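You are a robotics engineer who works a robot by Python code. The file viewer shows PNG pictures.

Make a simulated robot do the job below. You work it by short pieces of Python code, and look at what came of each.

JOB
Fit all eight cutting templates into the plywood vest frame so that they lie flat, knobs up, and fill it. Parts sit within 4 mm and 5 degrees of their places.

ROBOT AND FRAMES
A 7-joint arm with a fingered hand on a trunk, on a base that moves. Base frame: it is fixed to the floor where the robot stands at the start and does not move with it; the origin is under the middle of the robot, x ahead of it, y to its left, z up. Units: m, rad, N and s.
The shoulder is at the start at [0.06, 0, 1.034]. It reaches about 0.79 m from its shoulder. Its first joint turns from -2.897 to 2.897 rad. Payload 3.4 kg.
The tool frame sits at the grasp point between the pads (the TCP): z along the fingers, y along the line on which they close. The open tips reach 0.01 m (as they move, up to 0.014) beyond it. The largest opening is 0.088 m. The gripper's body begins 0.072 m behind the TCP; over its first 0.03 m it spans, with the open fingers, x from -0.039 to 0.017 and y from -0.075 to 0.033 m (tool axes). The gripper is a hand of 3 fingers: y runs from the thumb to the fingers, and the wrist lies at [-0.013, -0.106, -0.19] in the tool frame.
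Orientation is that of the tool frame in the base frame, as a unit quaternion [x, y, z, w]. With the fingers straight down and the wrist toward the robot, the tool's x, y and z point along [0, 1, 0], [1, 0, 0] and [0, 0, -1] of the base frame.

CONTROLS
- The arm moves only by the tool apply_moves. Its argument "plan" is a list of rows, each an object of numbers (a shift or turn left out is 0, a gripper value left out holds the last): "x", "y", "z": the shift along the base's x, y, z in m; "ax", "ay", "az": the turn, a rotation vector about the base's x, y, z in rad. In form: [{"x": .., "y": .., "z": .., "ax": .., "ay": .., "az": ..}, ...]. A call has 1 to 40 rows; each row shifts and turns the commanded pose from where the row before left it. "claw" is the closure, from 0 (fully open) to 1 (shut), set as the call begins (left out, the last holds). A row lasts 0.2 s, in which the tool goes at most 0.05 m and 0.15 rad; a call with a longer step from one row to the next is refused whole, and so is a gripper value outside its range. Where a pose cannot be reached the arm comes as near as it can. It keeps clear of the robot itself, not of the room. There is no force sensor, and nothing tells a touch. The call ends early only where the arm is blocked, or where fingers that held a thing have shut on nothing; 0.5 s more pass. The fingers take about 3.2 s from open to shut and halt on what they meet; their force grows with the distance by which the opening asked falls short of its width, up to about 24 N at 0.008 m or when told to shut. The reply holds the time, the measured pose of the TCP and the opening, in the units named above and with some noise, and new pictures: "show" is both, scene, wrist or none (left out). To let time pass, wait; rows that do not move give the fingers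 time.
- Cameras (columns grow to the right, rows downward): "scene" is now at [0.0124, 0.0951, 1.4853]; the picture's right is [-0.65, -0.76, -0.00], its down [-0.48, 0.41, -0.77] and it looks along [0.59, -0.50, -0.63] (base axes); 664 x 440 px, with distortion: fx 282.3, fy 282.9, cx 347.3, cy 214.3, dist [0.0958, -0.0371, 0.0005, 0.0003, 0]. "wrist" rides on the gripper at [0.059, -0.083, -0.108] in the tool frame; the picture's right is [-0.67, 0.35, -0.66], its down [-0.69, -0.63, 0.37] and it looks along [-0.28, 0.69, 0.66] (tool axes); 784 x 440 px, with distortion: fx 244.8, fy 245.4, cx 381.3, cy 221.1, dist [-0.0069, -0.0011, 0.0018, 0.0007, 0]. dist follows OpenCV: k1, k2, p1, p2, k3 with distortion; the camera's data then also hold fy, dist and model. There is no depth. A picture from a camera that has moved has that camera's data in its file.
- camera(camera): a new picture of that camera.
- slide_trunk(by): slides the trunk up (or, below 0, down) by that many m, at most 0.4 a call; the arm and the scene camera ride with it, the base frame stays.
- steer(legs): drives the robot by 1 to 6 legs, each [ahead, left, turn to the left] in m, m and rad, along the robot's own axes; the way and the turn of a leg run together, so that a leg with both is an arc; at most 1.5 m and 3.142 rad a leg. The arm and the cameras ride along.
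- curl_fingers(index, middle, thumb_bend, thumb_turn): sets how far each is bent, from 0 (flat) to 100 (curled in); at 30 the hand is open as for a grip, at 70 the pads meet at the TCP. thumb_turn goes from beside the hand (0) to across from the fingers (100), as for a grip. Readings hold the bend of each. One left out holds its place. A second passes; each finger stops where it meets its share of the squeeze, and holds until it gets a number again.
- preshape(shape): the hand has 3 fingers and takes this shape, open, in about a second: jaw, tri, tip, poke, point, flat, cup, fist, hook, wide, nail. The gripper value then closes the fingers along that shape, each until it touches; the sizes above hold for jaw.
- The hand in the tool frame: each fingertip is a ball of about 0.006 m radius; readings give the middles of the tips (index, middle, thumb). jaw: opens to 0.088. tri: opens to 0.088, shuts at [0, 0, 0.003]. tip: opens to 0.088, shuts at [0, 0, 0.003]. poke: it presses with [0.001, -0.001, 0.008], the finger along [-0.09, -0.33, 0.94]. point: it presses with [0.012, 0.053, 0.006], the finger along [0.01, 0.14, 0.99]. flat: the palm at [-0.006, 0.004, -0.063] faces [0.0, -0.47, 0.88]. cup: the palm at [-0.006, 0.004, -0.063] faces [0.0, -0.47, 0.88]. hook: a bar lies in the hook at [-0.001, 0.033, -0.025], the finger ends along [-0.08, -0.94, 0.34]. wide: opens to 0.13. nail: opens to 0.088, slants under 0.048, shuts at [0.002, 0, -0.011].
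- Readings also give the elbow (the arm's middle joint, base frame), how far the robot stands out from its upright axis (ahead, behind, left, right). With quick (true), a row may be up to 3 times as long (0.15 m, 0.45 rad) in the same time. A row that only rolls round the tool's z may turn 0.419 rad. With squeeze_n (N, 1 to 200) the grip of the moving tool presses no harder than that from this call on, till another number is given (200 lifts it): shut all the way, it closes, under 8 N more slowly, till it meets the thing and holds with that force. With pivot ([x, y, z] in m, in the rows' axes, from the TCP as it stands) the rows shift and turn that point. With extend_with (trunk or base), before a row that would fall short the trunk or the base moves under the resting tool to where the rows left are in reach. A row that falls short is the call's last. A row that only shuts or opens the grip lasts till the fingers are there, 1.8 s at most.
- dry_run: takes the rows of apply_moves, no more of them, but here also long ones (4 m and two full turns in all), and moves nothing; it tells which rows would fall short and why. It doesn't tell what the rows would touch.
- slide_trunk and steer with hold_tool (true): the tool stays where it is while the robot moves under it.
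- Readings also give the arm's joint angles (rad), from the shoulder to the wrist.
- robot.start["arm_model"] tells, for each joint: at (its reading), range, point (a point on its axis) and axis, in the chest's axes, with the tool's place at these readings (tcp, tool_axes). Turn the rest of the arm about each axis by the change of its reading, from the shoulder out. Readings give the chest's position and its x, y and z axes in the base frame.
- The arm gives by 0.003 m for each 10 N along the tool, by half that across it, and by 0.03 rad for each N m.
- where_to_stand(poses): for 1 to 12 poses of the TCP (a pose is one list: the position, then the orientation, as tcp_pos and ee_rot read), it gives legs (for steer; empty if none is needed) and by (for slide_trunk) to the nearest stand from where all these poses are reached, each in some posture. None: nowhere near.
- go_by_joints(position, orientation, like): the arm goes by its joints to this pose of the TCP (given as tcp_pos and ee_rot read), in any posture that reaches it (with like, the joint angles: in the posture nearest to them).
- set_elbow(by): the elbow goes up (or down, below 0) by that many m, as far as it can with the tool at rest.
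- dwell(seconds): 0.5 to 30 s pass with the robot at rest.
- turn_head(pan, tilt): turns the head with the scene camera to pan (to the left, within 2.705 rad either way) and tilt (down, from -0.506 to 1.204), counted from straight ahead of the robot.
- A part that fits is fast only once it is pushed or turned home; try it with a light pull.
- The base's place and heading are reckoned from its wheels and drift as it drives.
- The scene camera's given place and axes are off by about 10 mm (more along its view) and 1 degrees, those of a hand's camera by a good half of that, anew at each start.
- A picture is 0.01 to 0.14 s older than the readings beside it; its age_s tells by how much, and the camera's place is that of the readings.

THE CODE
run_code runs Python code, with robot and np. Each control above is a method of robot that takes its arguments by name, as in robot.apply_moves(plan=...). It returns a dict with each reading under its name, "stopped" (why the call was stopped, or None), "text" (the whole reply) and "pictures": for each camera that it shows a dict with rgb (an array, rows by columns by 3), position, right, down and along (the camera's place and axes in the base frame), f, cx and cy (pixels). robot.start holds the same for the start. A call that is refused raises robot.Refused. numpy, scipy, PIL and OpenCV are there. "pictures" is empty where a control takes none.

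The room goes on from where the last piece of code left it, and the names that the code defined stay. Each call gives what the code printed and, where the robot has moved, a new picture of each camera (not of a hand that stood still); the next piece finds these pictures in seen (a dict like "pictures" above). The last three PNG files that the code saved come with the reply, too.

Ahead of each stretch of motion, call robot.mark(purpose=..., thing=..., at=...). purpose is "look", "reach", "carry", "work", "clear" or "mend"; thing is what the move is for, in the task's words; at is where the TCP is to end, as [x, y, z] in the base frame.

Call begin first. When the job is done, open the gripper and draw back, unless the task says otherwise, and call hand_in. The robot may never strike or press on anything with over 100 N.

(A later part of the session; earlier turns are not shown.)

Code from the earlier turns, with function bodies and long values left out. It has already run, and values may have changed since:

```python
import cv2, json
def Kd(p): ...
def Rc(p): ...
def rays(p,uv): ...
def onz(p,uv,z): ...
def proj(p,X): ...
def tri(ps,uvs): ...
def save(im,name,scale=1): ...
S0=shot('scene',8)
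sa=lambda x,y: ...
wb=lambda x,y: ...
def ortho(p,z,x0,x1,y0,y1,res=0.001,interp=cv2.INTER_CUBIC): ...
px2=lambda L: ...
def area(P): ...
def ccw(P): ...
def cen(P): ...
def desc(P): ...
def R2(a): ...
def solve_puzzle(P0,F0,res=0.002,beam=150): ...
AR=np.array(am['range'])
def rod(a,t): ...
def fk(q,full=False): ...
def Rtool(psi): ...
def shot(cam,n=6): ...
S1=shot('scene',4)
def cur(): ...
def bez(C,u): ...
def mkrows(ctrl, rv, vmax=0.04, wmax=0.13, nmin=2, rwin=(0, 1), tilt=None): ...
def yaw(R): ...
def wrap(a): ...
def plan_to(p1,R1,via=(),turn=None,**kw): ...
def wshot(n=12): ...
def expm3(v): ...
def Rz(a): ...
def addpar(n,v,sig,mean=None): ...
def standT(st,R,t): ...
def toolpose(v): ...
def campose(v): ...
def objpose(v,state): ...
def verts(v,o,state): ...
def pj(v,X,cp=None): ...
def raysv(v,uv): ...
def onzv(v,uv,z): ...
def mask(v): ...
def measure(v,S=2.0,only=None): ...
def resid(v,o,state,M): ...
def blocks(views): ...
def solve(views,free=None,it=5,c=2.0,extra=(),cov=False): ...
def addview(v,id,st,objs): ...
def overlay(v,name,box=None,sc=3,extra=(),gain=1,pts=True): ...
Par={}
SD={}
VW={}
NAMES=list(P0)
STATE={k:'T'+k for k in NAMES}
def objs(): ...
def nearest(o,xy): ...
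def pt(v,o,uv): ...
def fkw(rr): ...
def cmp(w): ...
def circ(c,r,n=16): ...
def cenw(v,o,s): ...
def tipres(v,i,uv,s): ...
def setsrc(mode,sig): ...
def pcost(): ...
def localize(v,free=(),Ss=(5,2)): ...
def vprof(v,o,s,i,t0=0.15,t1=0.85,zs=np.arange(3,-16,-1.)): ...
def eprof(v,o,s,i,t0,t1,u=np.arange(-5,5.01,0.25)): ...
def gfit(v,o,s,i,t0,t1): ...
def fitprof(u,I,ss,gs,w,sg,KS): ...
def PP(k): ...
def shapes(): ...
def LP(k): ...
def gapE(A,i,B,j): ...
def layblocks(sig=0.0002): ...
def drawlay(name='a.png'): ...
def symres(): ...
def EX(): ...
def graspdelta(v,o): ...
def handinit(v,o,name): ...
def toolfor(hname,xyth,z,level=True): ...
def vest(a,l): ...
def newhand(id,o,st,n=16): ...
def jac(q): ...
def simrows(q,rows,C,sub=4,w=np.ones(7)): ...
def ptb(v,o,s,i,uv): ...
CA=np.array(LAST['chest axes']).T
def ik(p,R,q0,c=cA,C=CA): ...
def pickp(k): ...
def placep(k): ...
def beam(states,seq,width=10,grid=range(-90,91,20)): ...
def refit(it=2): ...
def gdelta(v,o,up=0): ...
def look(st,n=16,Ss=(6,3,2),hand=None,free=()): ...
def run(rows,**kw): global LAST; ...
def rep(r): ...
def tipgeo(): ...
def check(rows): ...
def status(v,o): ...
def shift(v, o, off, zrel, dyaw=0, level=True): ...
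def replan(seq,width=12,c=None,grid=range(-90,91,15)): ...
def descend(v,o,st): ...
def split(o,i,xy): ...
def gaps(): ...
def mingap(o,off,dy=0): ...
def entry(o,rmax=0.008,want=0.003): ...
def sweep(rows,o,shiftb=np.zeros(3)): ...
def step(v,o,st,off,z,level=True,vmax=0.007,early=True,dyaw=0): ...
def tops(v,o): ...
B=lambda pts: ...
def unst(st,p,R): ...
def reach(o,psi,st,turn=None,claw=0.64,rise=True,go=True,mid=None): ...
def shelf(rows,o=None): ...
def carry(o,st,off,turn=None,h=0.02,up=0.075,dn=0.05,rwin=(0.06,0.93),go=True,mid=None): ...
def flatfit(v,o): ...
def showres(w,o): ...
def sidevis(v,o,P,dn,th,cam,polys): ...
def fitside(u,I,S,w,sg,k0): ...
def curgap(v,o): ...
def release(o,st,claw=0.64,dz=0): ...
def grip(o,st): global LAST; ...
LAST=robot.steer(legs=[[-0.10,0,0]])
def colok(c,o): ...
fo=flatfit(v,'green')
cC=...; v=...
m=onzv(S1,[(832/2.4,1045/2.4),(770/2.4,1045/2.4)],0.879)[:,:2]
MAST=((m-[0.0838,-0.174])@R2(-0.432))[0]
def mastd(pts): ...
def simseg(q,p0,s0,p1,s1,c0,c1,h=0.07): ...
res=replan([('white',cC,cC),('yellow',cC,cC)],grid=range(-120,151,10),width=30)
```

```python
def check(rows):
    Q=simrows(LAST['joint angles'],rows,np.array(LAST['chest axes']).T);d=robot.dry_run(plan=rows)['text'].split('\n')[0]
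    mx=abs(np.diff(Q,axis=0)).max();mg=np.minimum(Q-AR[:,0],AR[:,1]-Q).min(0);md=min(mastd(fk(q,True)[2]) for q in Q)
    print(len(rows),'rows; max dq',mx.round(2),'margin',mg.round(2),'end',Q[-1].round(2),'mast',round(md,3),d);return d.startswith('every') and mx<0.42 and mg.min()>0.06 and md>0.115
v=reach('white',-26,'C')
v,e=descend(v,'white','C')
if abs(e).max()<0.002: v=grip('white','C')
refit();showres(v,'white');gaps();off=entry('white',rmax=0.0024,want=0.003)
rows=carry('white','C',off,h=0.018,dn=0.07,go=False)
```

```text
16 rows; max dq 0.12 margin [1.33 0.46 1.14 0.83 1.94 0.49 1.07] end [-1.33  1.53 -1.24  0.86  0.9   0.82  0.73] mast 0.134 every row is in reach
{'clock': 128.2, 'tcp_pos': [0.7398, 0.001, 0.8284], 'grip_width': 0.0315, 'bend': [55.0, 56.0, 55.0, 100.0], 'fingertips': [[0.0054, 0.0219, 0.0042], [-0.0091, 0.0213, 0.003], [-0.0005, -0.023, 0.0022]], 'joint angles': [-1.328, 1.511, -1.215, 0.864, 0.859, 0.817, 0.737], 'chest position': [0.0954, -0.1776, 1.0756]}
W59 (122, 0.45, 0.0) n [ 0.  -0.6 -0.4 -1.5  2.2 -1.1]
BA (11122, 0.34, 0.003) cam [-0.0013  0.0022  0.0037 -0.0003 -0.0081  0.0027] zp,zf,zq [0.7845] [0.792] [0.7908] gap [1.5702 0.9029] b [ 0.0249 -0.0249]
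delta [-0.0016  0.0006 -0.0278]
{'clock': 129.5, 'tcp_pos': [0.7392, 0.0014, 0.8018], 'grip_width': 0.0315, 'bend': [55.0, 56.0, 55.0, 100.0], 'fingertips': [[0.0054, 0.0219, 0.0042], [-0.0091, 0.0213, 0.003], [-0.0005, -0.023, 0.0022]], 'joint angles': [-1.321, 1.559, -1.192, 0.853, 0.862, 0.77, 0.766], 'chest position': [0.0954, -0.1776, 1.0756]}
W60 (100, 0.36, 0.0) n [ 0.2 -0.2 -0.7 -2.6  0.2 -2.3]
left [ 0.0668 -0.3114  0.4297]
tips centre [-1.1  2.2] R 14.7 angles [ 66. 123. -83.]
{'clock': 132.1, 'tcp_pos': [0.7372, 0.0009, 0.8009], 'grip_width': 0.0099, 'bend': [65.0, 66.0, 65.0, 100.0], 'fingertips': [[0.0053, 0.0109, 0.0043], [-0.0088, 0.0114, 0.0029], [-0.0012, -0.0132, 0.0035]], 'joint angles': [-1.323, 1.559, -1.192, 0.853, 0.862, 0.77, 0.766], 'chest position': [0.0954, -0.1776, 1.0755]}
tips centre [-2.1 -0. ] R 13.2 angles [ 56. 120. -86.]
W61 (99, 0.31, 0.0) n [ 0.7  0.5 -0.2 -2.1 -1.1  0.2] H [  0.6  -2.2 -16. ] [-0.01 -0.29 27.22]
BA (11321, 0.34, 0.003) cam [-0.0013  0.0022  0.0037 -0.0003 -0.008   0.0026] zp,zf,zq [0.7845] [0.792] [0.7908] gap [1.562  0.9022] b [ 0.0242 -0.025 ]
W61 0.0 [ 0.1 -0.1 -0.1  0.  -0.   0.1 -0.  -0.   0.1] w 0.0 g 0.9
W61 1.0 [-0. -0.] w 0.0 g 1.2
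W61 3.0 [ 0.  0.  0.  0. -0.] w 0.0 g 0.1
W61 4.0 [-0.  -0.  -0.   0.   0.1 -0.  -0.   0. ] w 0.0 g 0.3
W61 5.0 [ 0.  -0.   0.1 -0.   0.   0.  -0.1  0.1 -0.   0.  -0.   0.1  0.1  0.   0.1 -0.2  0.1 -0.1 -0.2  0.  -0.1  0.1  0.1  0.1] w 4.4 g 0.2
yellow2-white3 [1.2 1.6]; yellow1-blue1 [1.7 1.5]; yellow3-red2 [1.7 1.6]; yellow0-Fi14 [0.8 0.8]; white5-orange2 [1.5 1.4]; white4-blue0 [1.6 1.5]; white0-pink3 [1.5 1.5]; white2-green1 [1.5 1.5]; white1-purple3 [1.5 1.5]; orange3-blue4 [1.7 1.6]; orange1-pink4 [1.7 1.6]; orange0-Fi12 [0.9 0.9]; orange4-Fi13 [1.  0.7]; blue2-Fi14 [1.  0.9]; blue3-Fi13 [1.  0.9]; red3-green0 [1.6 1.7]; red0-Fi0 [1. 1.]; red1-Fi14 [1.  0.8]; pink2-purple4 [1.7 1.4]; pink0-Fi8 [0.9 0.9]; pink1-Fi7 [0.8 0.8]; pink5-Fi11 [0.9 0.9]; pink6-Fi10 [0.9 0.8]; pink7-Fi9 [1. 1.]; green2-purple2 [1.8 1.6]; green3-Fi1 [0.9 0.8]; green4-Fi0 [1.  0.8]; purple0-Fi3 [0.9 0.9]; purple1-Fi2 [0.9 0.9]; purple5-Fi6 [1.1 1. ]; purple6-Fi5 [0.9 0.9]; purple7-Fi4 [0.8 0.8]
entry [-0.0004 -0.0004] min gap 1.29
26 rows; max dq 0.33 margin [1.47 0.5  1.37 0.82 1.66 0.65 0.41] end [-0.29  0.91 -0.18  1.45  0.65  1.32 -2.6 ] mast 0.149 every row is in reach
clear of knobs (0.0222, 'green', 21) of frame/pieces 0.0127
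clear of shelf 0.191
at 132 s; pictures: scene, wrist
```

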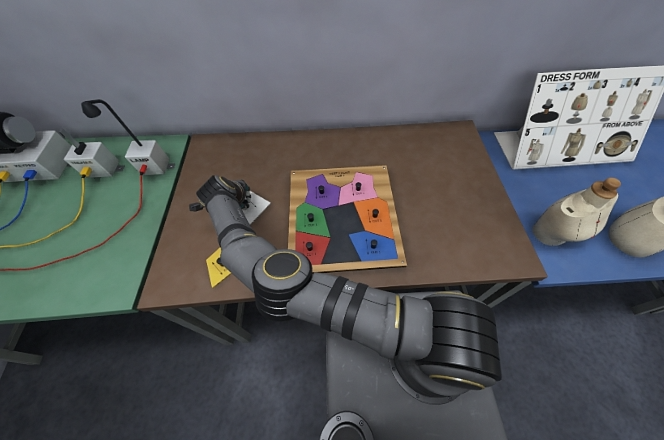

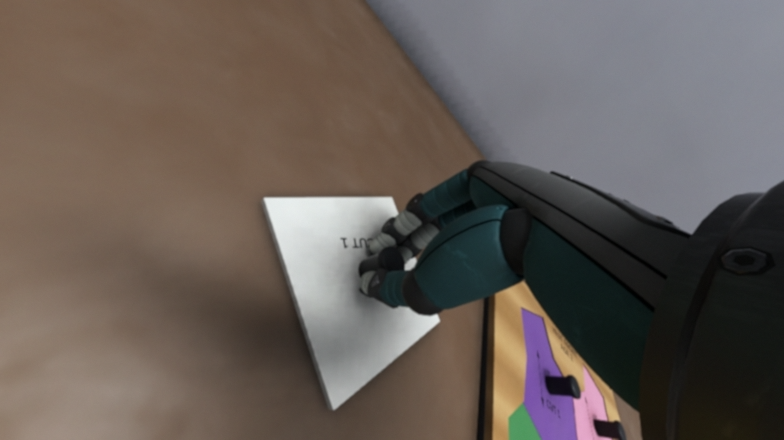

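```python
v=carry('white','C',off,h=0.018,dn=0.07);showres(v,'white');overlay(v,'a.png',(100,0,650,440),2.4)
for o in NAMES:
    if STATE[o][0]=='Q': status(v,o)
def entry3(o):
    C=[(a,b,c) for a in np.arange(-.002,.00201,.0002) for b in np.arange(-.0014,.00141,.0002) for c in np.radians([-.4,-.2,0,.2,.4])]
    b=max(C,key=lambda c:mingap(o,c[:2],c[2]));print('best',np.round(b,4),round(mingap(o,b[:2],b[2])*1000,2));return b
b=entry3('white')
```

```text
26 rows; max dq 0.33 margin [1.47 0.5  1.37 0.82 1.66 0.65 0.41] end [-0.29  0.91 -0.18  1.45  0.65  1.32 -2.6 ] mast 0.149 every row is in reach
clear of knobs (0.0222, 'green', 21) of frame/pieces 0.0127
clear of shelf 0.191
{'clock': 137.8, 'tcp_pos': [0.5514, -0.2381, 0.8253], 'grip_width': 0.0091, 'bend': [64.0, 63.0, 68.0, 100.0], 'fingertips': [[0.0066, 0.0118, 0.0027], [-0.0088, 0.012, 0.0038], [-0.001, -0.0109, 0.003]], 'joint angles': [-0.4, 0.944, -0.342, 1.438, 0.771, 1.377, -2.651], 'chest position': [0.0955, -0.1784, 1.0765]}
tips centre [-1.2  1.8] R 12.7 angles [ 52. 127. -89.]
W62 (336, 0.77, 0.039) n [ 0.3  0.1  0.8 -1.5 -0.8 -0.2] H [  3.2  -1.3 -17. ] [ 1.4   0.72 30.37]
BA (11657, 0.34, 0.003) cam [-0.0013  0.0022  0.0037 -0.0003 -0.0079  0.0026] zp,zf,zq [0.7845] [0.792] [0.7908] gap [1.5953 0.9203] b [ 0.0254 -0.0225]
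white off(along,left) mm [-0.84  0.58] yaw 3.16 top-zf 17.2 corners [17.4 16.3 15.2 16.9 18.1 19.3]
  gaps  orange:-0.1/5.2 blue:1.7/4.2 pink:-0.6/1.4 green:-1.4/3.8 purple:2.3/4.8
W62 0.0 [ 0.1 -0.   0.  -0.  -0.  -0.1  0.1  0.   0. ] w 0.0 g 0.1
W62 1.0 [0.] w 0.0 g 0.0
W62 3.0 [ 0.   0.1 -0.  -0.1  0. ] w 0.0 g 1.9
W62 4.0 [ 0.1 -0.1  0.1 -0.   0.   0.   0.1  0. ] w 0.0 g 0.1
W62 5.0 [ 0.1  0.1  0.1  0.1  0.1  0.   0.  -0.  -0.1 -0.1 -0.2 -0.3 -0.1 -0.1  0.1  0.2  0.1  0.   0.1 -0.3 -1. ] w 4.7 g 0.4
orange off(along,left) mm [ 0.4  -0.37] yaw 0.2 top-zf -1.2 corners [-1.2 -1.2 -1.2 -1.2 -1.2]
  gaps  blue:2.6/2.5 pink:1.7/1.2 Fi12:0.5/0.5 Fi13:0.5/0.4
blue off(along,left) mm [-0.35 -0.3 ] yaw 0.14 top-zf -1.2 corners [-1.2 -1.2 -1.2 -1.2 -1.2]
  gaps  orange:2.6/2.5 Fi14:0.7/0.7 Fi13:0.6/0.6
red off(along,left) mm [-0.47  0.57] yaw 0.13 top-zf -1.2 corners [-1.2 -1.2 -1.2 -1.2]
  gaps  green:2.0/2.3 Fi0:0.3/0.5 Fi14:0.6/0.4
pink off(along,left) mm [ 0.   -0.04] yaw 0.42 top-zf -1.2 corners [-1.2 -1.2 -1.2 -1.2 -1.2 -1.2 -1.2 -1.2]
  gaps  orange:1.7/1.2 purple:2.3/2.4 Fi8:0.4/0.7 Fi7:0.8/1.2 Fi11:0.5/0.8 Fi10:0.9/1.2 Fi9:0.7/1.2
green off(along,left) mm [0.02 0.51] yaw 0.04 top-zf -1.2 corners [-1.2 -1.2 -1.2 -1.2 -1.2]
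  gaps  red:2.0/2.3 purple:1.7/1.6 Fi1:0.5/0.6 Fi0:0.6/0.2
purple off(along,left) mm [-0.1   0.51] yaw -0.05 top-zf -1.2 corners [-1.2 -1.2 -1.2 -1.2 -1.2 -1.2 -1.2 -1.2]
  gaps  pink:2.3/2.4 green:1.7/1.6 Fi3:0.5/0.4 Fi2:0.5/0.4 Fi6:1.5/1.4 Fi5:1.4/1.4 Fi4:0.8/0.7
best [-0.0006 -0.0002  0.007 ] 1.54
at 138 s; pictures: scene, wrist, a.png
```

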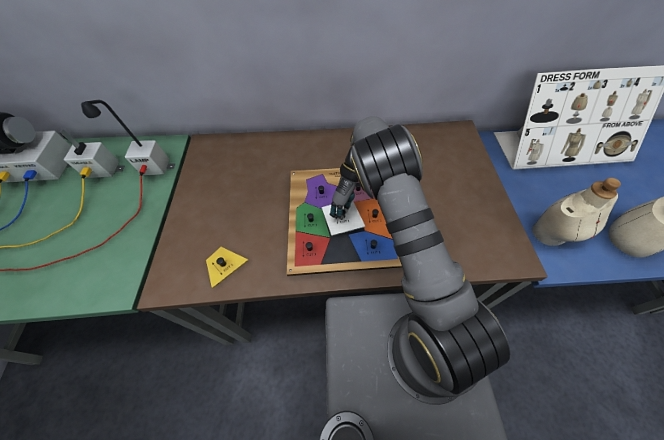

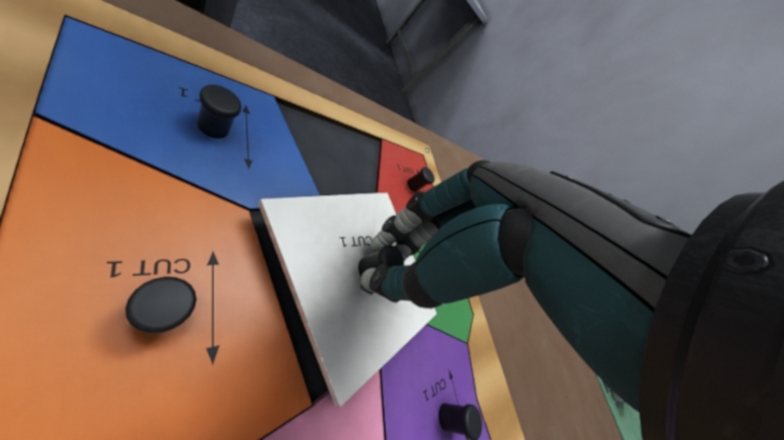

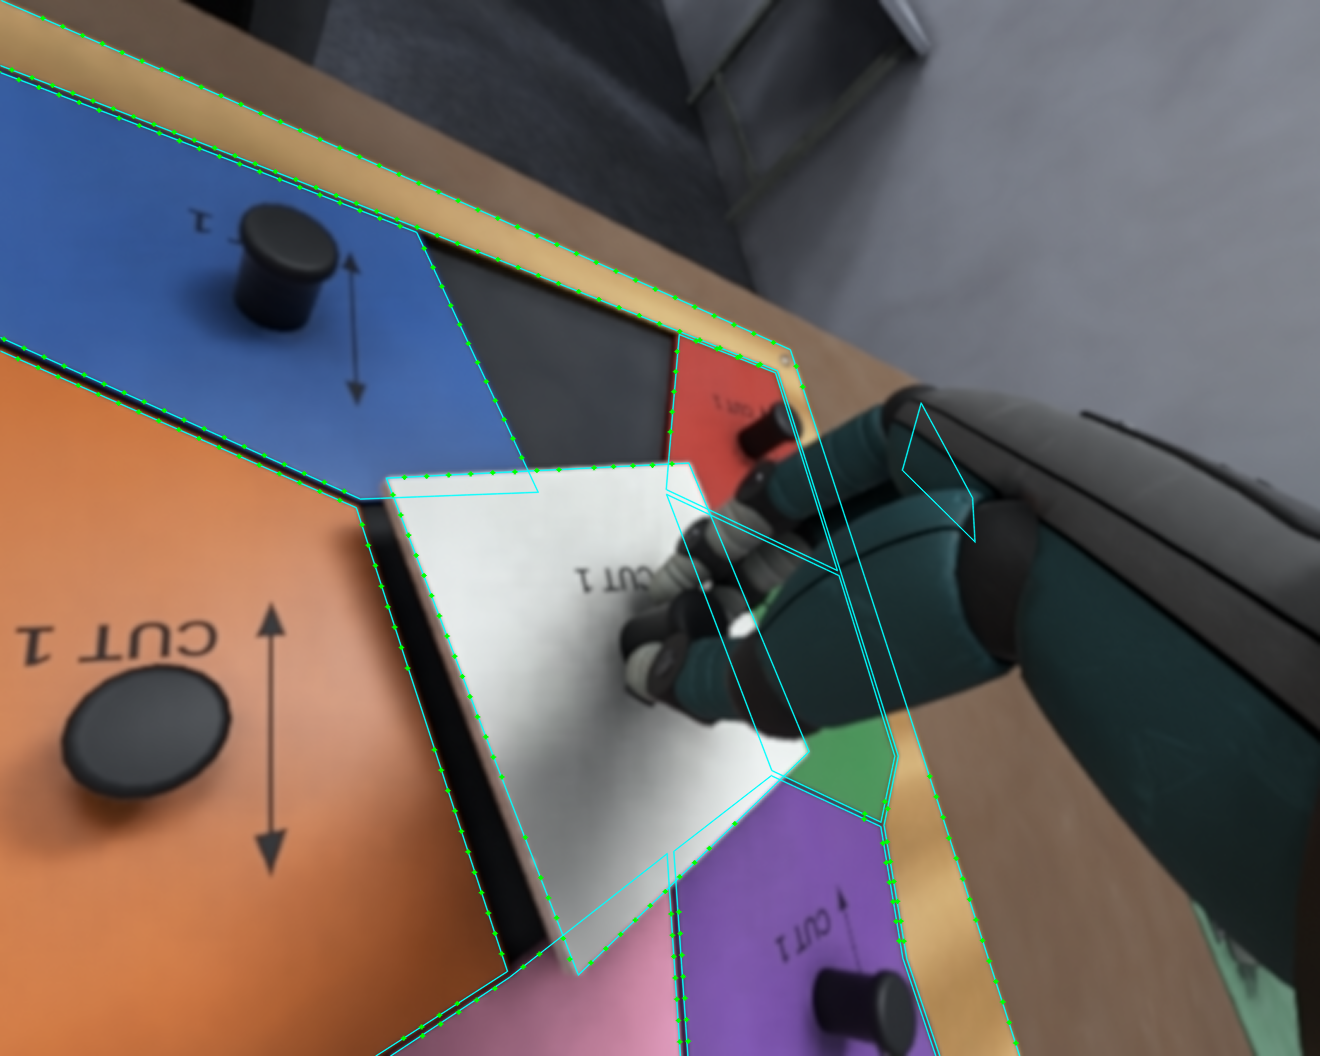

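```python
off=(-0.0005,-0.0001)
v=step(v,'white','C',off,0.007,dyaw=0.005)
if curgap(v,'white')>0.0003 and np.ptp(tops(v,'white'))<0.003:
    v=step(v,'white','C',off,-0.0002,dyaw=0.005)
overlay(v,'a.png',(150,100,560,440),3,gain=1.1,pts=False)
```

```text
move [ -0.5  -1.1 -10.3] [ 1.13 -1.21 -2.87]
{'clock': 138.8, 'tcp_pos': [0.5505, -0.238, 0.8158], 'grip_width': 0.0091, 'bend': [64.0, 63.0, 68.0, 100.0], 'fingertips': [[0.0066, 0.0118, 0.0027], [-0.0088, 0.012, 0.0038], [-0.001, -0.0109, 0.003]], 'joint angles': [-0.377, 0.949, -0.326, 1.468, 0.81, 1.333, -2.674], 'chest position': [0.0955, -0.1784, 1.0765]}
tips centre [-1.2  1.8] R 12.7 angles [ 52. 127. -89.]
W63 (309, 0.32, 0.0) n [ 0.9 -0.3 -0.8 -0.4 -1.8  0. ] H [  2.7  -1.4 -16.9] [ 1.88  0.42 30.27]
white off(along,left) mm [-0.52  0.24] yaw 0.57 top-zf 6.6 corners [6.1 6.1 6.  7.1 7.1 7.2]
  gaps  orange:2.0/2.6 blue:1.8/2.0 pink:1.3/1.4 green:1.2/2.1 purple:2.0/2.5
move [-0.3 -0.3 -6.8] [-0.09 -0.6  -0.28]
{'clock': 139.8, 'tcp_pos': [0.5497, -0.2384, 0.8093], 'grip_width': 0.0091, 'bend': [64.0, 63.0, 68.0, 100.0], 'fingertips': [[0.0066, 0.0118, 0.0027], [-0.0088, 0.012, 0.0038], [-0.001, -0.0109, 0.003]], 'joint angles': [-0.374, 0.956, -0.323, 1.48, 0.819, 1.307, -2.683], 'chest position': [0.0955, -0.1784, 1.0765]}
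tips centre [-1.2  1.8] R 12.7 angles [ 52. 127. -89.]
W64 (265, 0.34, 0.0) n [-0.2 -1.   0.1  0.   0.7 -0.4] H [  2.8  -1.6 -17. ] [ 2.22  0.25 30.31]
white off(along,left) mm [-0.88 -0.37] yaw 0.09 top-zf -0.1 corners [-0.4 -0.6 -0.8  0.1  0.3  0.5]
  gaps  orange:1.9/1.6 blue:1.3/1.1 pink:2.1/1.9 green:2.2/2.2 purple:2.4/2.6
at 140 s; pictures: scene, wrist, a.png
```

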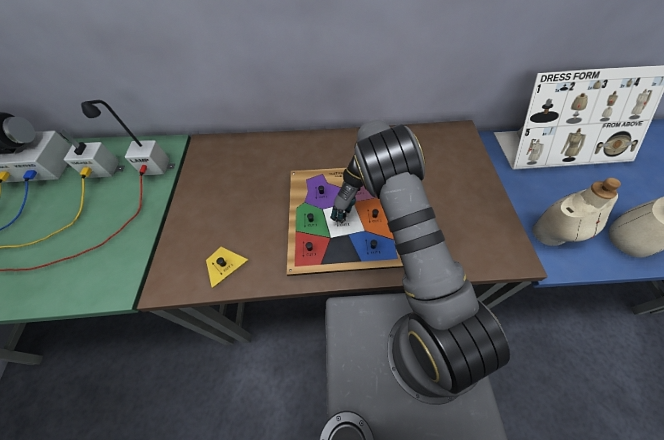

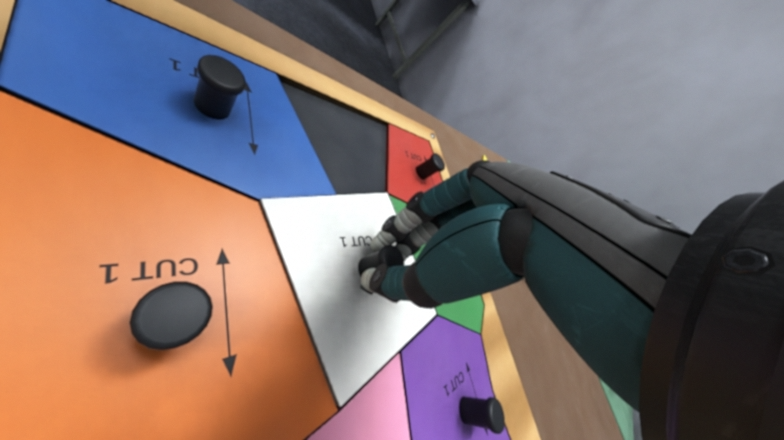

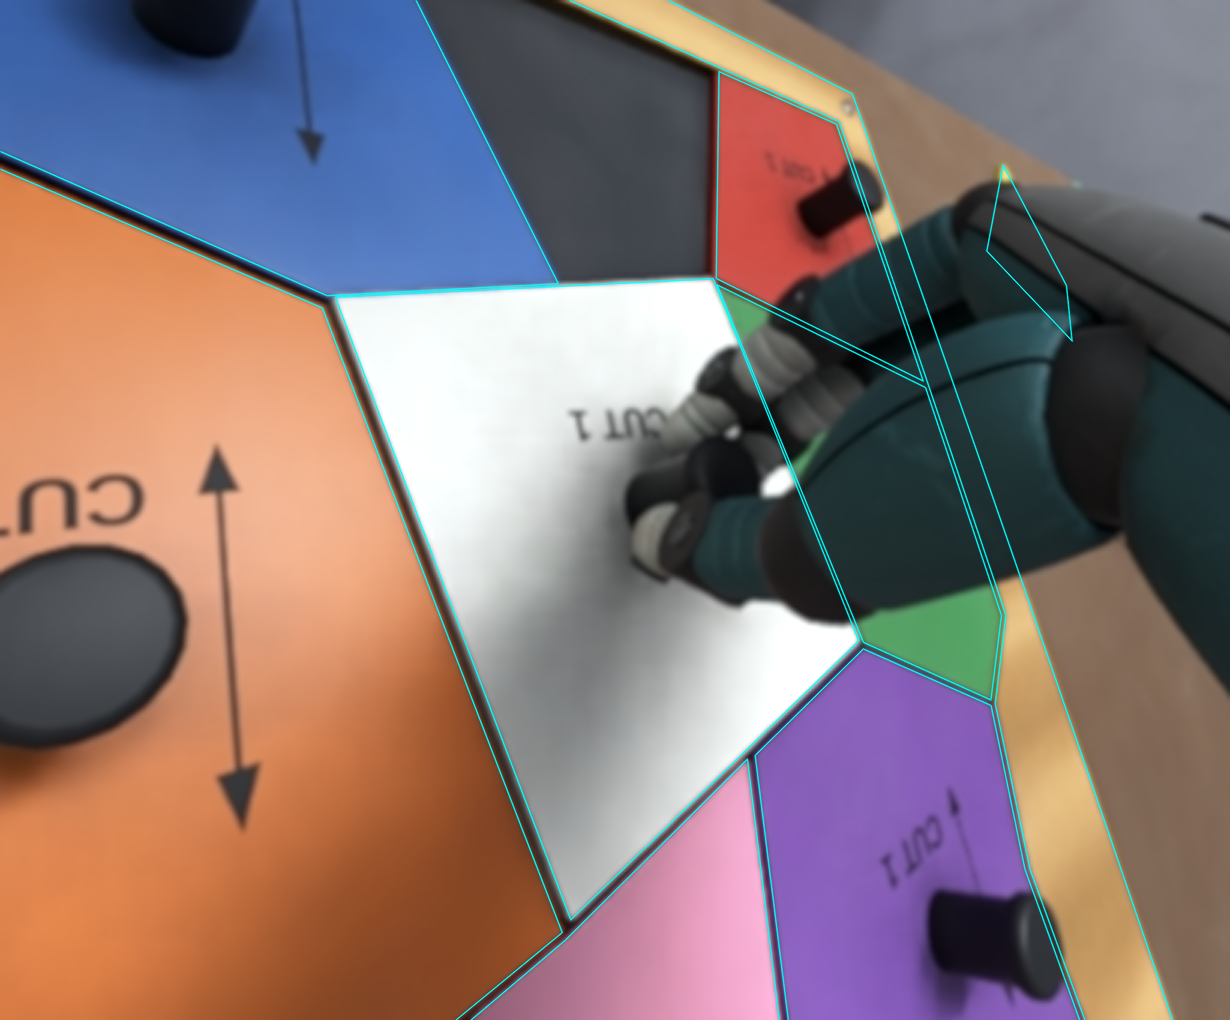

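```python
v=step(v,'white','C',(0.0014,0.0),-0.0005,level=False,vmax=0.005,early=False,dyaw=-0.002)
def offs(v,o): return R2(-Par['ax'][2])@(objpose(v,STATE[o])[1][:2]-Par['L'+o][:2])
if offs(v,'white')[0]>0.0003:
    v=release('white','C',dz=-0.0005)
    cC=np.array(LAST['chest position'])
    res=replan([('yellow',cC,cC)],grid=range(-120,151,10),width=5)
    for x in res: print(round(x[0],1),*x[5][0])
```

```text
move [ 2.2 -0.6 -0.4] [-0.  -0.  -0.2]
{'clock': 140.5, 'tcp_pos': [0.5522, -0.2408, 0.8083], 'grip_width': 0.0091, 'bend': [64.0, 63.0, 68.0, 100.0], 'fingertips': [[0.0066, 0.0118, 0.0027], [-0.0088, 0.012, 0.0038], [-0.001, -0.0109, 0.003]], 'joint angles': [-0.372, 0.963, -0.321, 1.468, 0.819, 1.311, -2.679], 'chest position': [0.0955, -0.1784, 1.0765]}
tips centre [-1.2  1.8] R 12.7 angles [ 52. 127. -89.]
W65 (311, 0.28, 0.0) n [ 0.2  0.5 -0.1  0.6  0.7 -1.2] H [  2.9  -1.7 -17. ] [ 2.04  0.18 30.4 ]
white off(along,left) mm [0.83 0.02] yaw 0.14 top-zf -1.1 corners [-1.4 -1.5 -1.6 -0.9 -0.8 -0.7]
  gaps  orange:1.8/1.6 blue:3.0/2.9 pink:0.3/0.1 green:2.1/2.2 purple:0.7/0.9
{'clock': 141.7, 'tcp_pos': [0.5522, -0.2412, 0.8079], 'grip_width': 0.0316, 'bend': [55.0, 55.0, 56.0, 100.0], 'fingertips': [[0.0052, 0.0228, 0.0035], [-0.0087, 0.022, 0.0029], [0.0003, -0.0232, 0.0018]], 'joint angles': [-0.37, 0.965, -0.321, 1.466, 0.819, 1.309, -2.681], 'chest position': [0.0954, -0.1784, 1.0765]}
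W66 (307, 0.44, 0.003) n [ 0.3  0.4 -0.2  0.5  0.9 -1.1]
BA (12849, 0.34, 0.002) cam [-0.0013  0.0022  0.0037 -0.0003 -0.0078  0.0025] zp,zf,zq [0.7845] [0.7921] [0.7908] gap [1.6147 0.9367] b [ 0.0302 -0.0239]
white off(along,left) mm [ 1.38 -0.25] yaw 0.34 top-zf -1.2 corners [-1.2 -1.2 -1.2 -1.2 -1.2 -1.2]
  gaps  orange:1.3/1.5 blue:3.7/3.7 pink:-0.2/-0.3 green:2.3/2.8 purple:0.3/0.6
5.164566514602537
   yellow 106 65 [-0.94  1.15 -0.16  1.06  0.95  1.04 -1.94] [-0.47  0.56 -0.32  2.29  1.44  0.81 -2.66] [0.12  0.41  0.08  0.181] [0.17  0.27  0.12  0.181]
5.2 yellow 106 65 [-0.94  1.15 -0.16  1.06  0.95  1.04 -1.94] [-0.47  0.56 -0.32  2.29  1.44  0.81 -2.66] [0.12  0.41  0.08  0.181] [0.17  0.27  0.12  0.181]
5.2 yellow 96 55 [-0.96  1.08 -0.16  1.21  1.03  0.9  -1.89] [-0.49  0.52 -0.33  2.37  1.62  0.75 -2.67] [0.11 0.42 0.09 0.18] [0.19 0.2  0.13 0.18]
5.3 yellow 116 75 [-0.93  1.25 -0.15  0.88  0.87  1.19 -1.99] [-0.47  0.59 -0.32  2.22  1.28  0.87 -2.66] [0.13  0.41  0.05  0.182] [0.18  0.34  0.1   0.182]
6.7 yellow 126 85 [-0.92  1.37 -0.15  0.64  0.8   1.36 -2.02] [-0.47  0.63 -0.32  2.14  1.15  0.94 -2.68] [0.17  0.19  0.02  0.182] [0.22  0.32  0.09  0.182]
7.4 yellow 86 45 [-0.98  1.01 -0.15  1.33  1.11  0.76 -1.85] [-0.53  0.5  -0.34  2.43  1.82  0.69 -2.69] [0.1   0.42  0.11  0.178] [0.2   0.13  0.14  0.179]
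at 142 s; pictures: scene, wrist
```

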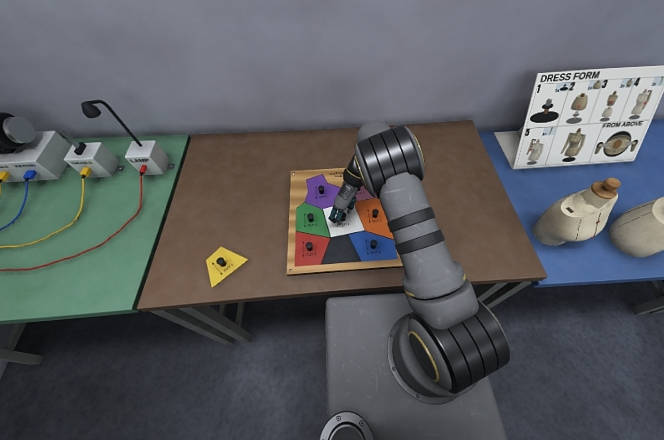

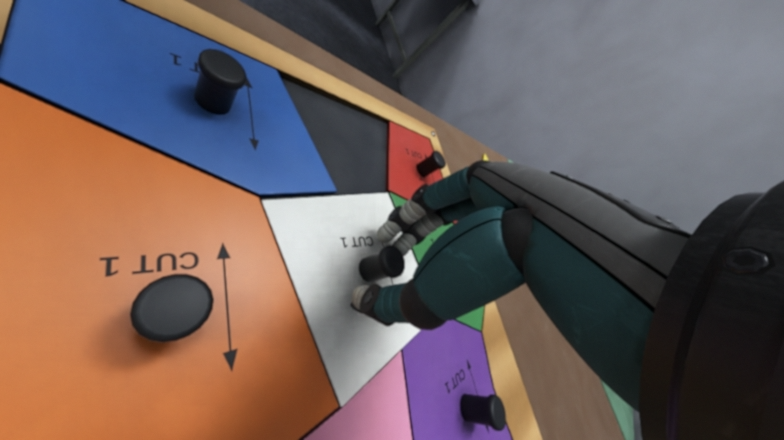

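```python
def renew(o,tag):
    n='Q'+o+tag;addpar(n,Par[STATE[o]],np.r_[.002,.002,.02]);STATE[o]=n
for o in('pink','purple'): renew(o,'b')
rows=reach('yellow',113,'C',go=False);assert shelf(rows)
v=reach('yellow',113,'C')
v,e=descend(v,'yellow','C')
if abs(e).max()<0.002: v=grip('yellow','C')
S6=shot('scene',3);addview(S6,'S6','C',[x for x in objs() if x[0]!='yellow']);print(localize(S6,Ss=(3,2)))
refit();showres(v,'yellow');b=entry3('yellow');off=b[:2]
rows=carry('yellow','C',off,h=0.018,dn=0.07,go=False)
```

```text
12 rows; max dq 0.15 margin [1.92 0.9  2.23 0.93 1.98 0.66 0.32] end [-0.94  1.16 -0.16  0.97  0.88  1.17 -1.95] mast 0.181 every row is in reach
clear of shelf 0.187
12 rows; max dq 0.15 margin [1.92 0.9  2.23 0.93 1.98 0.66 0.32] end [-0.94  1.16 -0.16  0.97  0.88  1.17 -1.95] mast 0.181 every row is in reach
{'clock': 144.7, 'tcp_pos': [0.5842, 0.1106, 0.8289], 'grip_width': 0.0302, 'bend': [55.0, 55.0, 57.0, 100.0], 'fingertips': [[0.0046, 0.022, 0.0039], [-0.0087, 0.022, 0.0029], [0.0007, -0.0222, 0.0025]], 'joint angles': [-0.948, 1.148, -0.173, 0.977, 0.892, 1.168, -1.957], 'chest position': [0.0958, -0.1767, 1.0753]}
W67 (40, 0.4, 0.0) n [ 0.6  0.3  0.6 -1.6 -0.6 -1.4]
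BA (12889, 0.34, 0.002) cam [-0.0013  0.0022  0.0037 -0.0003 -0.0078  0.0025] zp,zf,zq [0.7845] [0.792] [0.7908] gap [1.6168 0.9377] b [ 0.0297 -0.0234]
delta [-0.0006 -0.0023 -0.0288]
{'clock': 145.7, 'tcp_pos': [0.5854, 0.1068, 0.7997], 'grip_width': 0.0302, 'bend': [55.0, 55.0, 57.0, 100.0], 'fingertips': [[0.0046, 0.022, 0.0039], [-0.0087, 0.022, 0.0029], [0.0007, -0.0222, 0.0025]], 'joint angles': [-0.929, 1.223, -0.152, 0.942, 0.897, 1.143, -1.984], 'chest position': [0.0958, -0.1767, 1.0753]}
W68 (35, 0.37, 0.0) n [-0.1  0.6  0.1 -0.7 -2.2 -0.4]
left [ 0.0439  1.0033 -0.9687]
tips centre [-2.3  3.4] R 13.7 angles [ 57. 118. -77.]
{'clock': 148.3, 'tcp_pos': [0.5855, 0.107, 0.8], 'grip_width': 0.0103, 'bend': [62.0, 63.0, 65.0, 100.0], 'fingertips': [[0.0047, 0.0143, 0.0041], [-0.0097, 0.0135, 0.0043], [-0.0005, -0.0107, 0.0022]], 'joint angles': [-0.929, 1.222, -0.152, 0.942, 0.897, 1.143, -1.984], 'chest position': [0.0957, -0.1767, 1.0753]}
tips centre [-1.9  2.6] R 13.4 angles [ 61. 126. -84.]
W69 (36, 0.26, 0.0) n [ 0.  0.  0.  0.  0. -0.] H [  2.3  -1.9 -15.2] [   0.27    0.12 -111.61]
(120, 0.4, 0.008)
BA (13080, 0.34, 0.002) cam [-0.0013  0.0022  0.0037 -0.0003 -0.0078  0.0025] zp,zf,zq [0.7845] [0.792] [0.7908] gap [1.6173 0.9375] b [ 0.0294 -0.0231]
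W69 0.0 [ 0.2  0.1  0.  -0.1 -0.1 -0.2 -0.1 -0.1 -0.   0.   0.  -0.   0.   0.1  0.1 -0. ] w 1.1 g 1.3
W69 1.0 [-0.   0.   0.   0.1  0.   0.1  0.   0.1 -0.2 -0.1 -0.3 -0.2 -0.1  0.1  0.1  0.2] w 2.6 g 0.1
W69 2.0 [-0.] w 0.0 g 0.5
W69 3.0 [ 0. -0.  0.] w 0.0 g 0.0
best [0.0008 0.0002 0.0035] 1.42
14 rows; max dq 0.21 margin [1.93 0.84 2.19 0.29 1.58 0.85 0.4 ] end [-0.49  0.52 -0.35  2.26  1.28  0.86 -2.61] mast 0.182 every row is in reach
clear of knobs (0.0222, 'red', 11) of frame/pieces 0.0129
clear of shelf 0.077
at 148 s; pictures: scene, wrist
```

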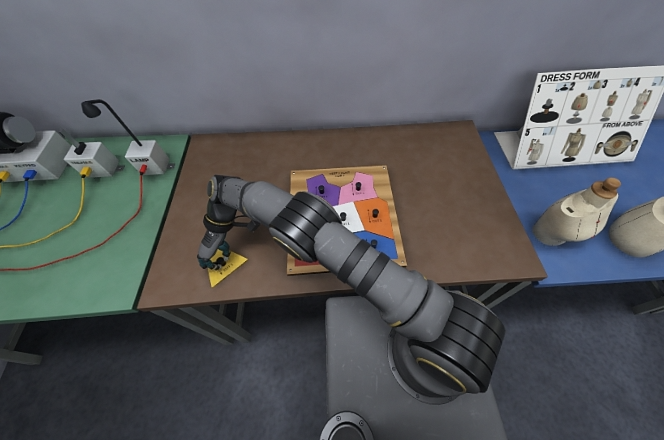

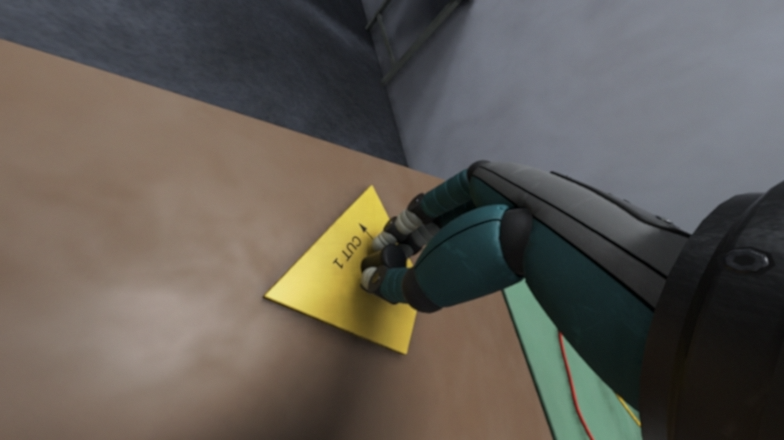

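```python
v=carry('yellow','C',off,h=0.018,dn=0.07);showres(v,'yellow');overlay(v,'a.png',(50,0,600,440),2.4);b=entry3('yellow')
```

```text
14 rows; max dq 0.21 margin [1.93 0.84 2.19 0.29 1.58 0.85 0.4 ] end [-0.49  0.52 -0.35  2.26  1.28  0.86 -2.61] mast 0.182 every row is in reach
clear of knobs (0.0222, 'red', 11) of frame/pieces 0.0129
clear of shelf 0.077
{'clock': 151.6, 'tcp_pos': [0.4609, -0.1842, 0.8246], 'grip_width': 0.0094, 'bend': [62.0, 64.0, 67.0, 100.0], 'fingertips': [[0.0045, 0.0131, 0.0037], [-0.0095, 0.0114, 0.0036], [-0.0009, -0.0104, 0.0027]], 'joint angles': [-0.496, 0.532, -0.361, 2.258, 1.292, 0.876, -2.618], 'chest position': [0.0958, -0.1779, 1.0763]}
tips centre [-1.3  2.1] R 12.5 angles [ 62. 131. -88.]
W70 (238, 0.96, 0.0) n [ 0.4 -0.3 -0.5  2.  -1.  -0.7] H [ -0.4  -2.2 -13.7] [  -0.72    2.38 -108.49]
BA (13318, 0.34, 0.002) cam [-0.0013  0.0022  0.0037 -0.0004 -0.008   0.0026] zp,zf,zq [0.7845] [0.792] [0.7907] gap [1.5746 0.9333] b [ 0.0439 -0.045 ]
yellow off(along,left) mm [-0.17 -1.97] yaw 3.29 top-zf 18.3 corners [16.  19.7 19.7 18. ]
  gaps  white:1.4/4.1 blue:-2.8/1.9 red:2.1/6.8 Fi14:-2.3/3.8
W70 0.0 [-0.  -0.1  0.   0.1  0.   0.   0.1 -0.1 -0.1 -0.1  0.   0.1  0.   0.  -0.1  0.   0. ] w 1.4 g 2.9
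W70 1.0 [-0.4 -0.1  0.1  0.1  0.4  0.6  0.6 -0.1 -0.6 -0.4 -0.3 -0.1  0.1 -0.   3.   3.2] w 2.7 g 0.1
W70 2.0 [-0.] w 0.0 g 0.0
W70 3.0 [-0.2  0.   0.2] w 0.0 g 0.0
best [0.0008 0.0002 0.0035] 1.37
at 152 s; pictures: scene, wrist, a.png
```

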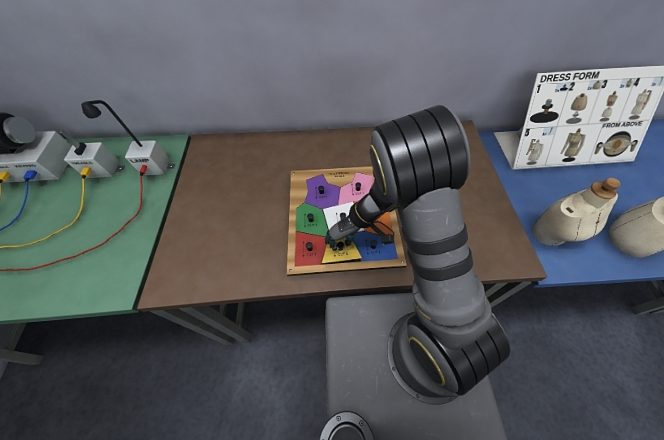

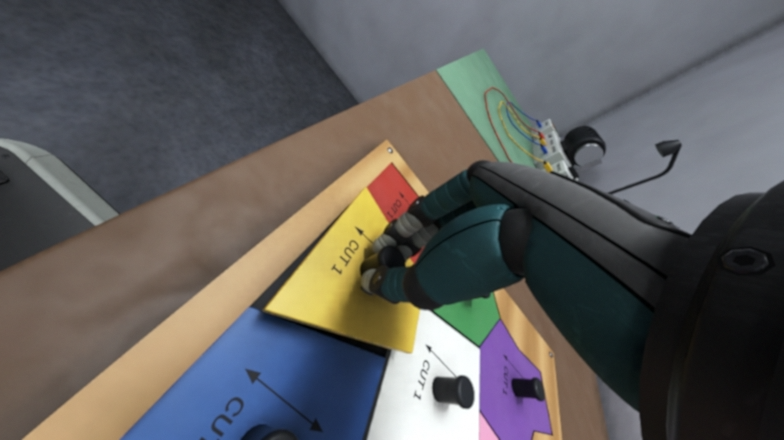

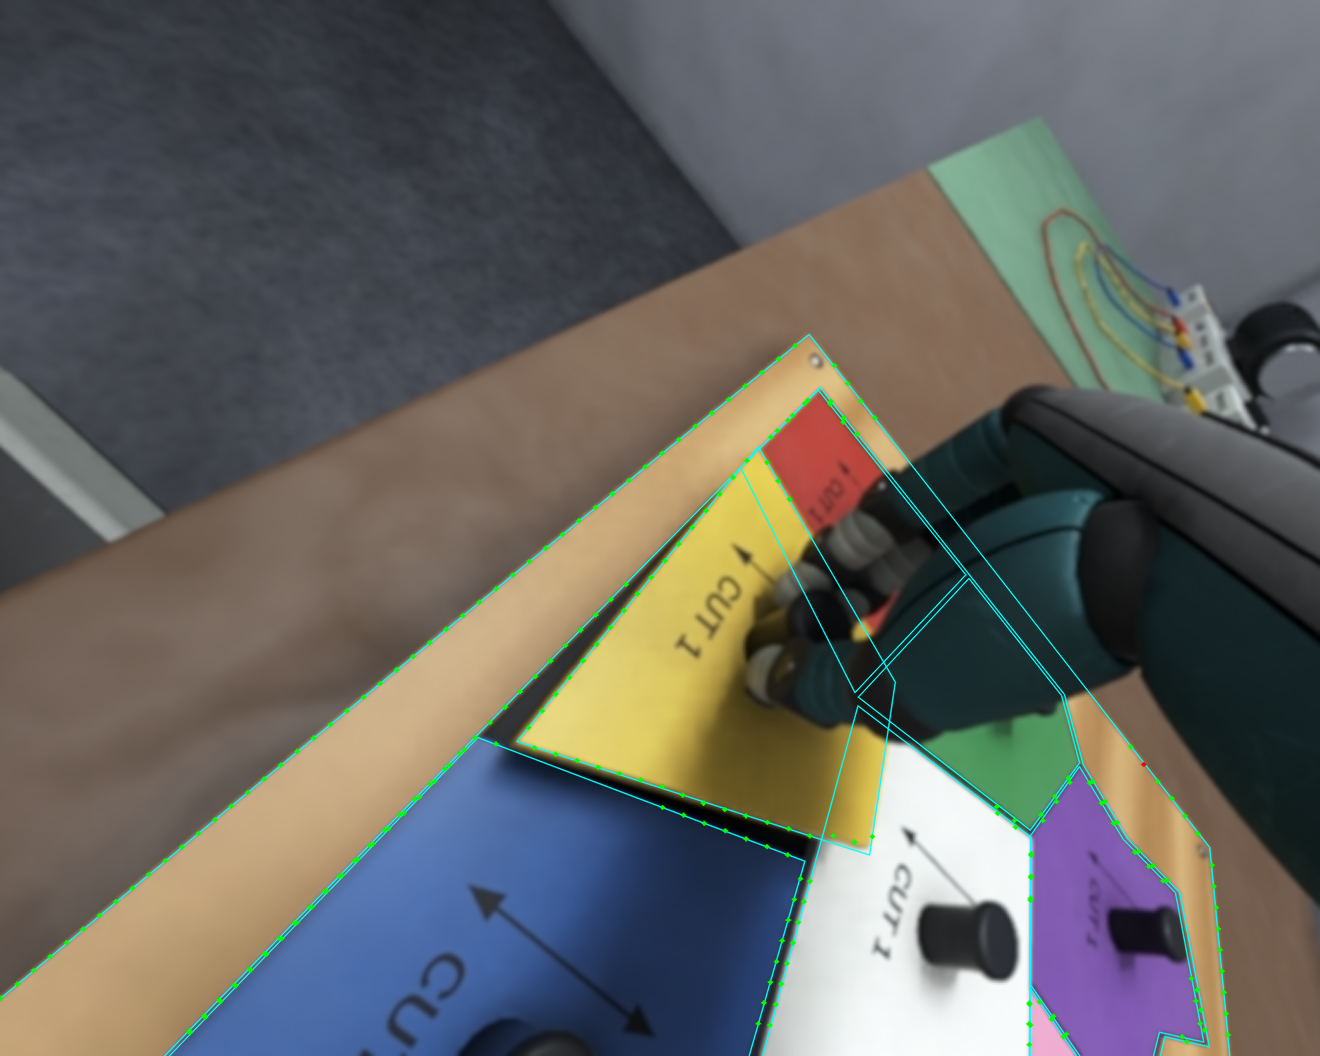

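```python
def rectp(w,o,s,res=0.00025,ext=0.07):
    g=np.arange(-ext,ext,res);XX,YY=np.meshgrid(g,g);R,t=objpose(w,s);uv=pj(w,np.c_[XX.ravel(),YY.ravel()]@R[:,:2].T+t).reshape(*XX.shape,2).astype(np.float32)
    return cv2.remap(w['rgb'],uv[...,0],uv[...,1],cv2.INTER_CUBIC),cv2.remap(mask(w),uv[...,0],uv[...,1],cv2.INTER_NEAREST),g
def marks(w,o,ref):
    s=dict(w['objs'])[o];A,ma,g=rectp(ref,o,dict(ref['objs'])[o]);B,mb,_=rectp(w,o,s)
    def hp(I): l=np.log(I@[.3,.6,.1]+5).astype(np.float32);return cv2.GaussianBlur(l,(0,0),1)-cv2.GaussianBlur(l,(0,0),7)
    a,b=hp(A),hp(B);ins=np.zeros(ma.shape,np.uint8);cv2.fillPoly(ins,[np.round((PP(o)-g[0])/0.00025).astype(np.int32)],1)
    ok=cv2.erode(ins,np.ones((65,65),np.uint8))&cv2.erode(1-(ma|mb),np.ones((29,29),np.uint8))
    pts=cv2.goodFeaturesToTrack(a,8,0.1,20,mask=ok,blockSize=17);out=[];R,t=objpose(w,s)
    for x,y in pts[:,0].astype(int):
        c=cv2.matchTemplate(b[y-24:y+25,x-24:x+25],a[y-14:y+15,x-14:x+15],cv2.TM_CCOEFF_NORMED);j,i=np.unravel_index(c.argmax(),c.shape)
        if c.max()<0.85 or min(i,j)<1 or max(i,j)>19: continue
        f=lambda m,z,p:0.5*(m-p)/(m-2*z+p);d=np.array([i-10+f(*c[j,i-1:i+2]),j-10+f(*c[j-1:j+2,i])])*0.00025;p=np.array([g[x],g[y]])
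        out.append(np.r_[p,pj(w,R[:,:2]@(p+d)+t)[0]])
    out=np.array(out)
    def res():
        R,t=objpose(w,s);return ((pj(w,out[:,:2]@R[:,:2].T+t)-out[:,2:])/0.15).ravel()
    return (res,[s],True),A,B
def refine(w,o,ref,drop=()):
    h=STATE[o]
    for _ in range(3):
        blk,A,B=marks(w,o,ref);measure(w,2,only=[o]);Mm=w['M'][(o,h)];w['M'][(o,h)]=Mm[~np.isin(Mm[:,0],drop)]
        solve([w],free=lambda n:n==h,extra=[blk],c=3)
    print('marks',(blk[0]()*.15).round(2));print('H',(Par[h][:3]*1000).round(1),np.degrees(Par[h][3:]).round(2),'sd',(SD[h][:3]*1000).round(2),np.degrees(SD[h][3:]).round(2));showres(w,o);status(w,o);return A,B
REFY=VW['W69']
A,B=refine(v,'yellow',REFY,drop=(1,));refit()
A,B=refine(v,'yellow',REFY,drop=(1,))
X,R=verts(v,'yellow',STATE['yellow'])
a=overlay(v,None,(255,180,430,370),5,pts=False,extra=[X-R[:,2]*0.005]);b_=np.clip(cv2.resize(v['rgb'][180:370,255:430],None,fx=5,fy=5,interpolation=cv2.INTER_CUBIC),0,255)
save(np.hstack([a,b_]),'a.png');b=entry3('yellow')
```

```text
code72:7: RuntimeWarning: invalid value encountered in log
  def hp(I): l=np.log(I@[.3,.6,.1]+5).astype(np.float32);return cv2.GaussianBlur(l,(0,0),1)-cv2.GaussianBlur(l,(0,0),7)
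marks [ 0.02 -0.03  0.   -0.04 -0.02  0.07  0.04  0.04]
H [  2.1  -2.9 -16.4] [  -3.77   -0.25 -108.12] sd [0.34 0.13 0.37] [0.64 0.43 0.09]
W70 0.0 [ 0.1  0.   0.1  0.1  0.1  0.   0.1 -0.1 -0.1 -0.1  0.1  0.1  0.1 -0.  -0.1  0.   0. ] w 0.9 g 2.0
W70 2.0 [-0.1] w 0.0 g 0.0
W70 3.0 [ 0.1  0.1 -0. ] w 0.0 g 0.0
yellow off(along,left) mm [0.39 0.11] yaw 3.75 top-zf 15.6 corners [14.1 12.6 18.5 18.7]
  gaps  white:0.3/3.4 blue:-1.4/3.8 red:-0.2/5.0 Fi14:-2.1/4.9
BA (13302, 0.34, 0.002) cam [-0.0013  0.0022  0.0037 -0.0004 -0.008   0.0026] zp,zf,zq [0.7845] [0.792] [0.7907] gap [1.5739 0.9332] b [ 0.0444 -0.0456]
marks [ 0.01 -0.03  0.   -0.04 -0.02  0.07  0.04  0.04]
H [  1.8  -2.8 -16.5] [  -3.77   -0.25 -108.1 ] sd [0.34 0.13 0.37] [0.64 0.43 0.09]
W70 0.0 [ 0.1  0.   0.1  0.1  0.1  0.   0.  -0.1 -0.1 -0.   0.   0.   0.1 -0.  -0.1  0.   0. ] w 0.9 g 2.1
W70 2.0 [-0.1] w 0.0 g 0.0
W70 3.0 [ 0.1  0.1 -0. ] w 0.0 g 0.0
yellow off(along,left) mm [0.42 0.12] yaw 3.75 top-zf 15.6 corners [14.1 12.5 18.5 18.7]
  gaps  white:0.3/3.4 blue:-1.4/3.9 red:-0.2/5.0 Fi14:-2.1/4.9
best [0.0008 0.0002 0.0035] 1.37
at 152 s; pictures: a.png
```

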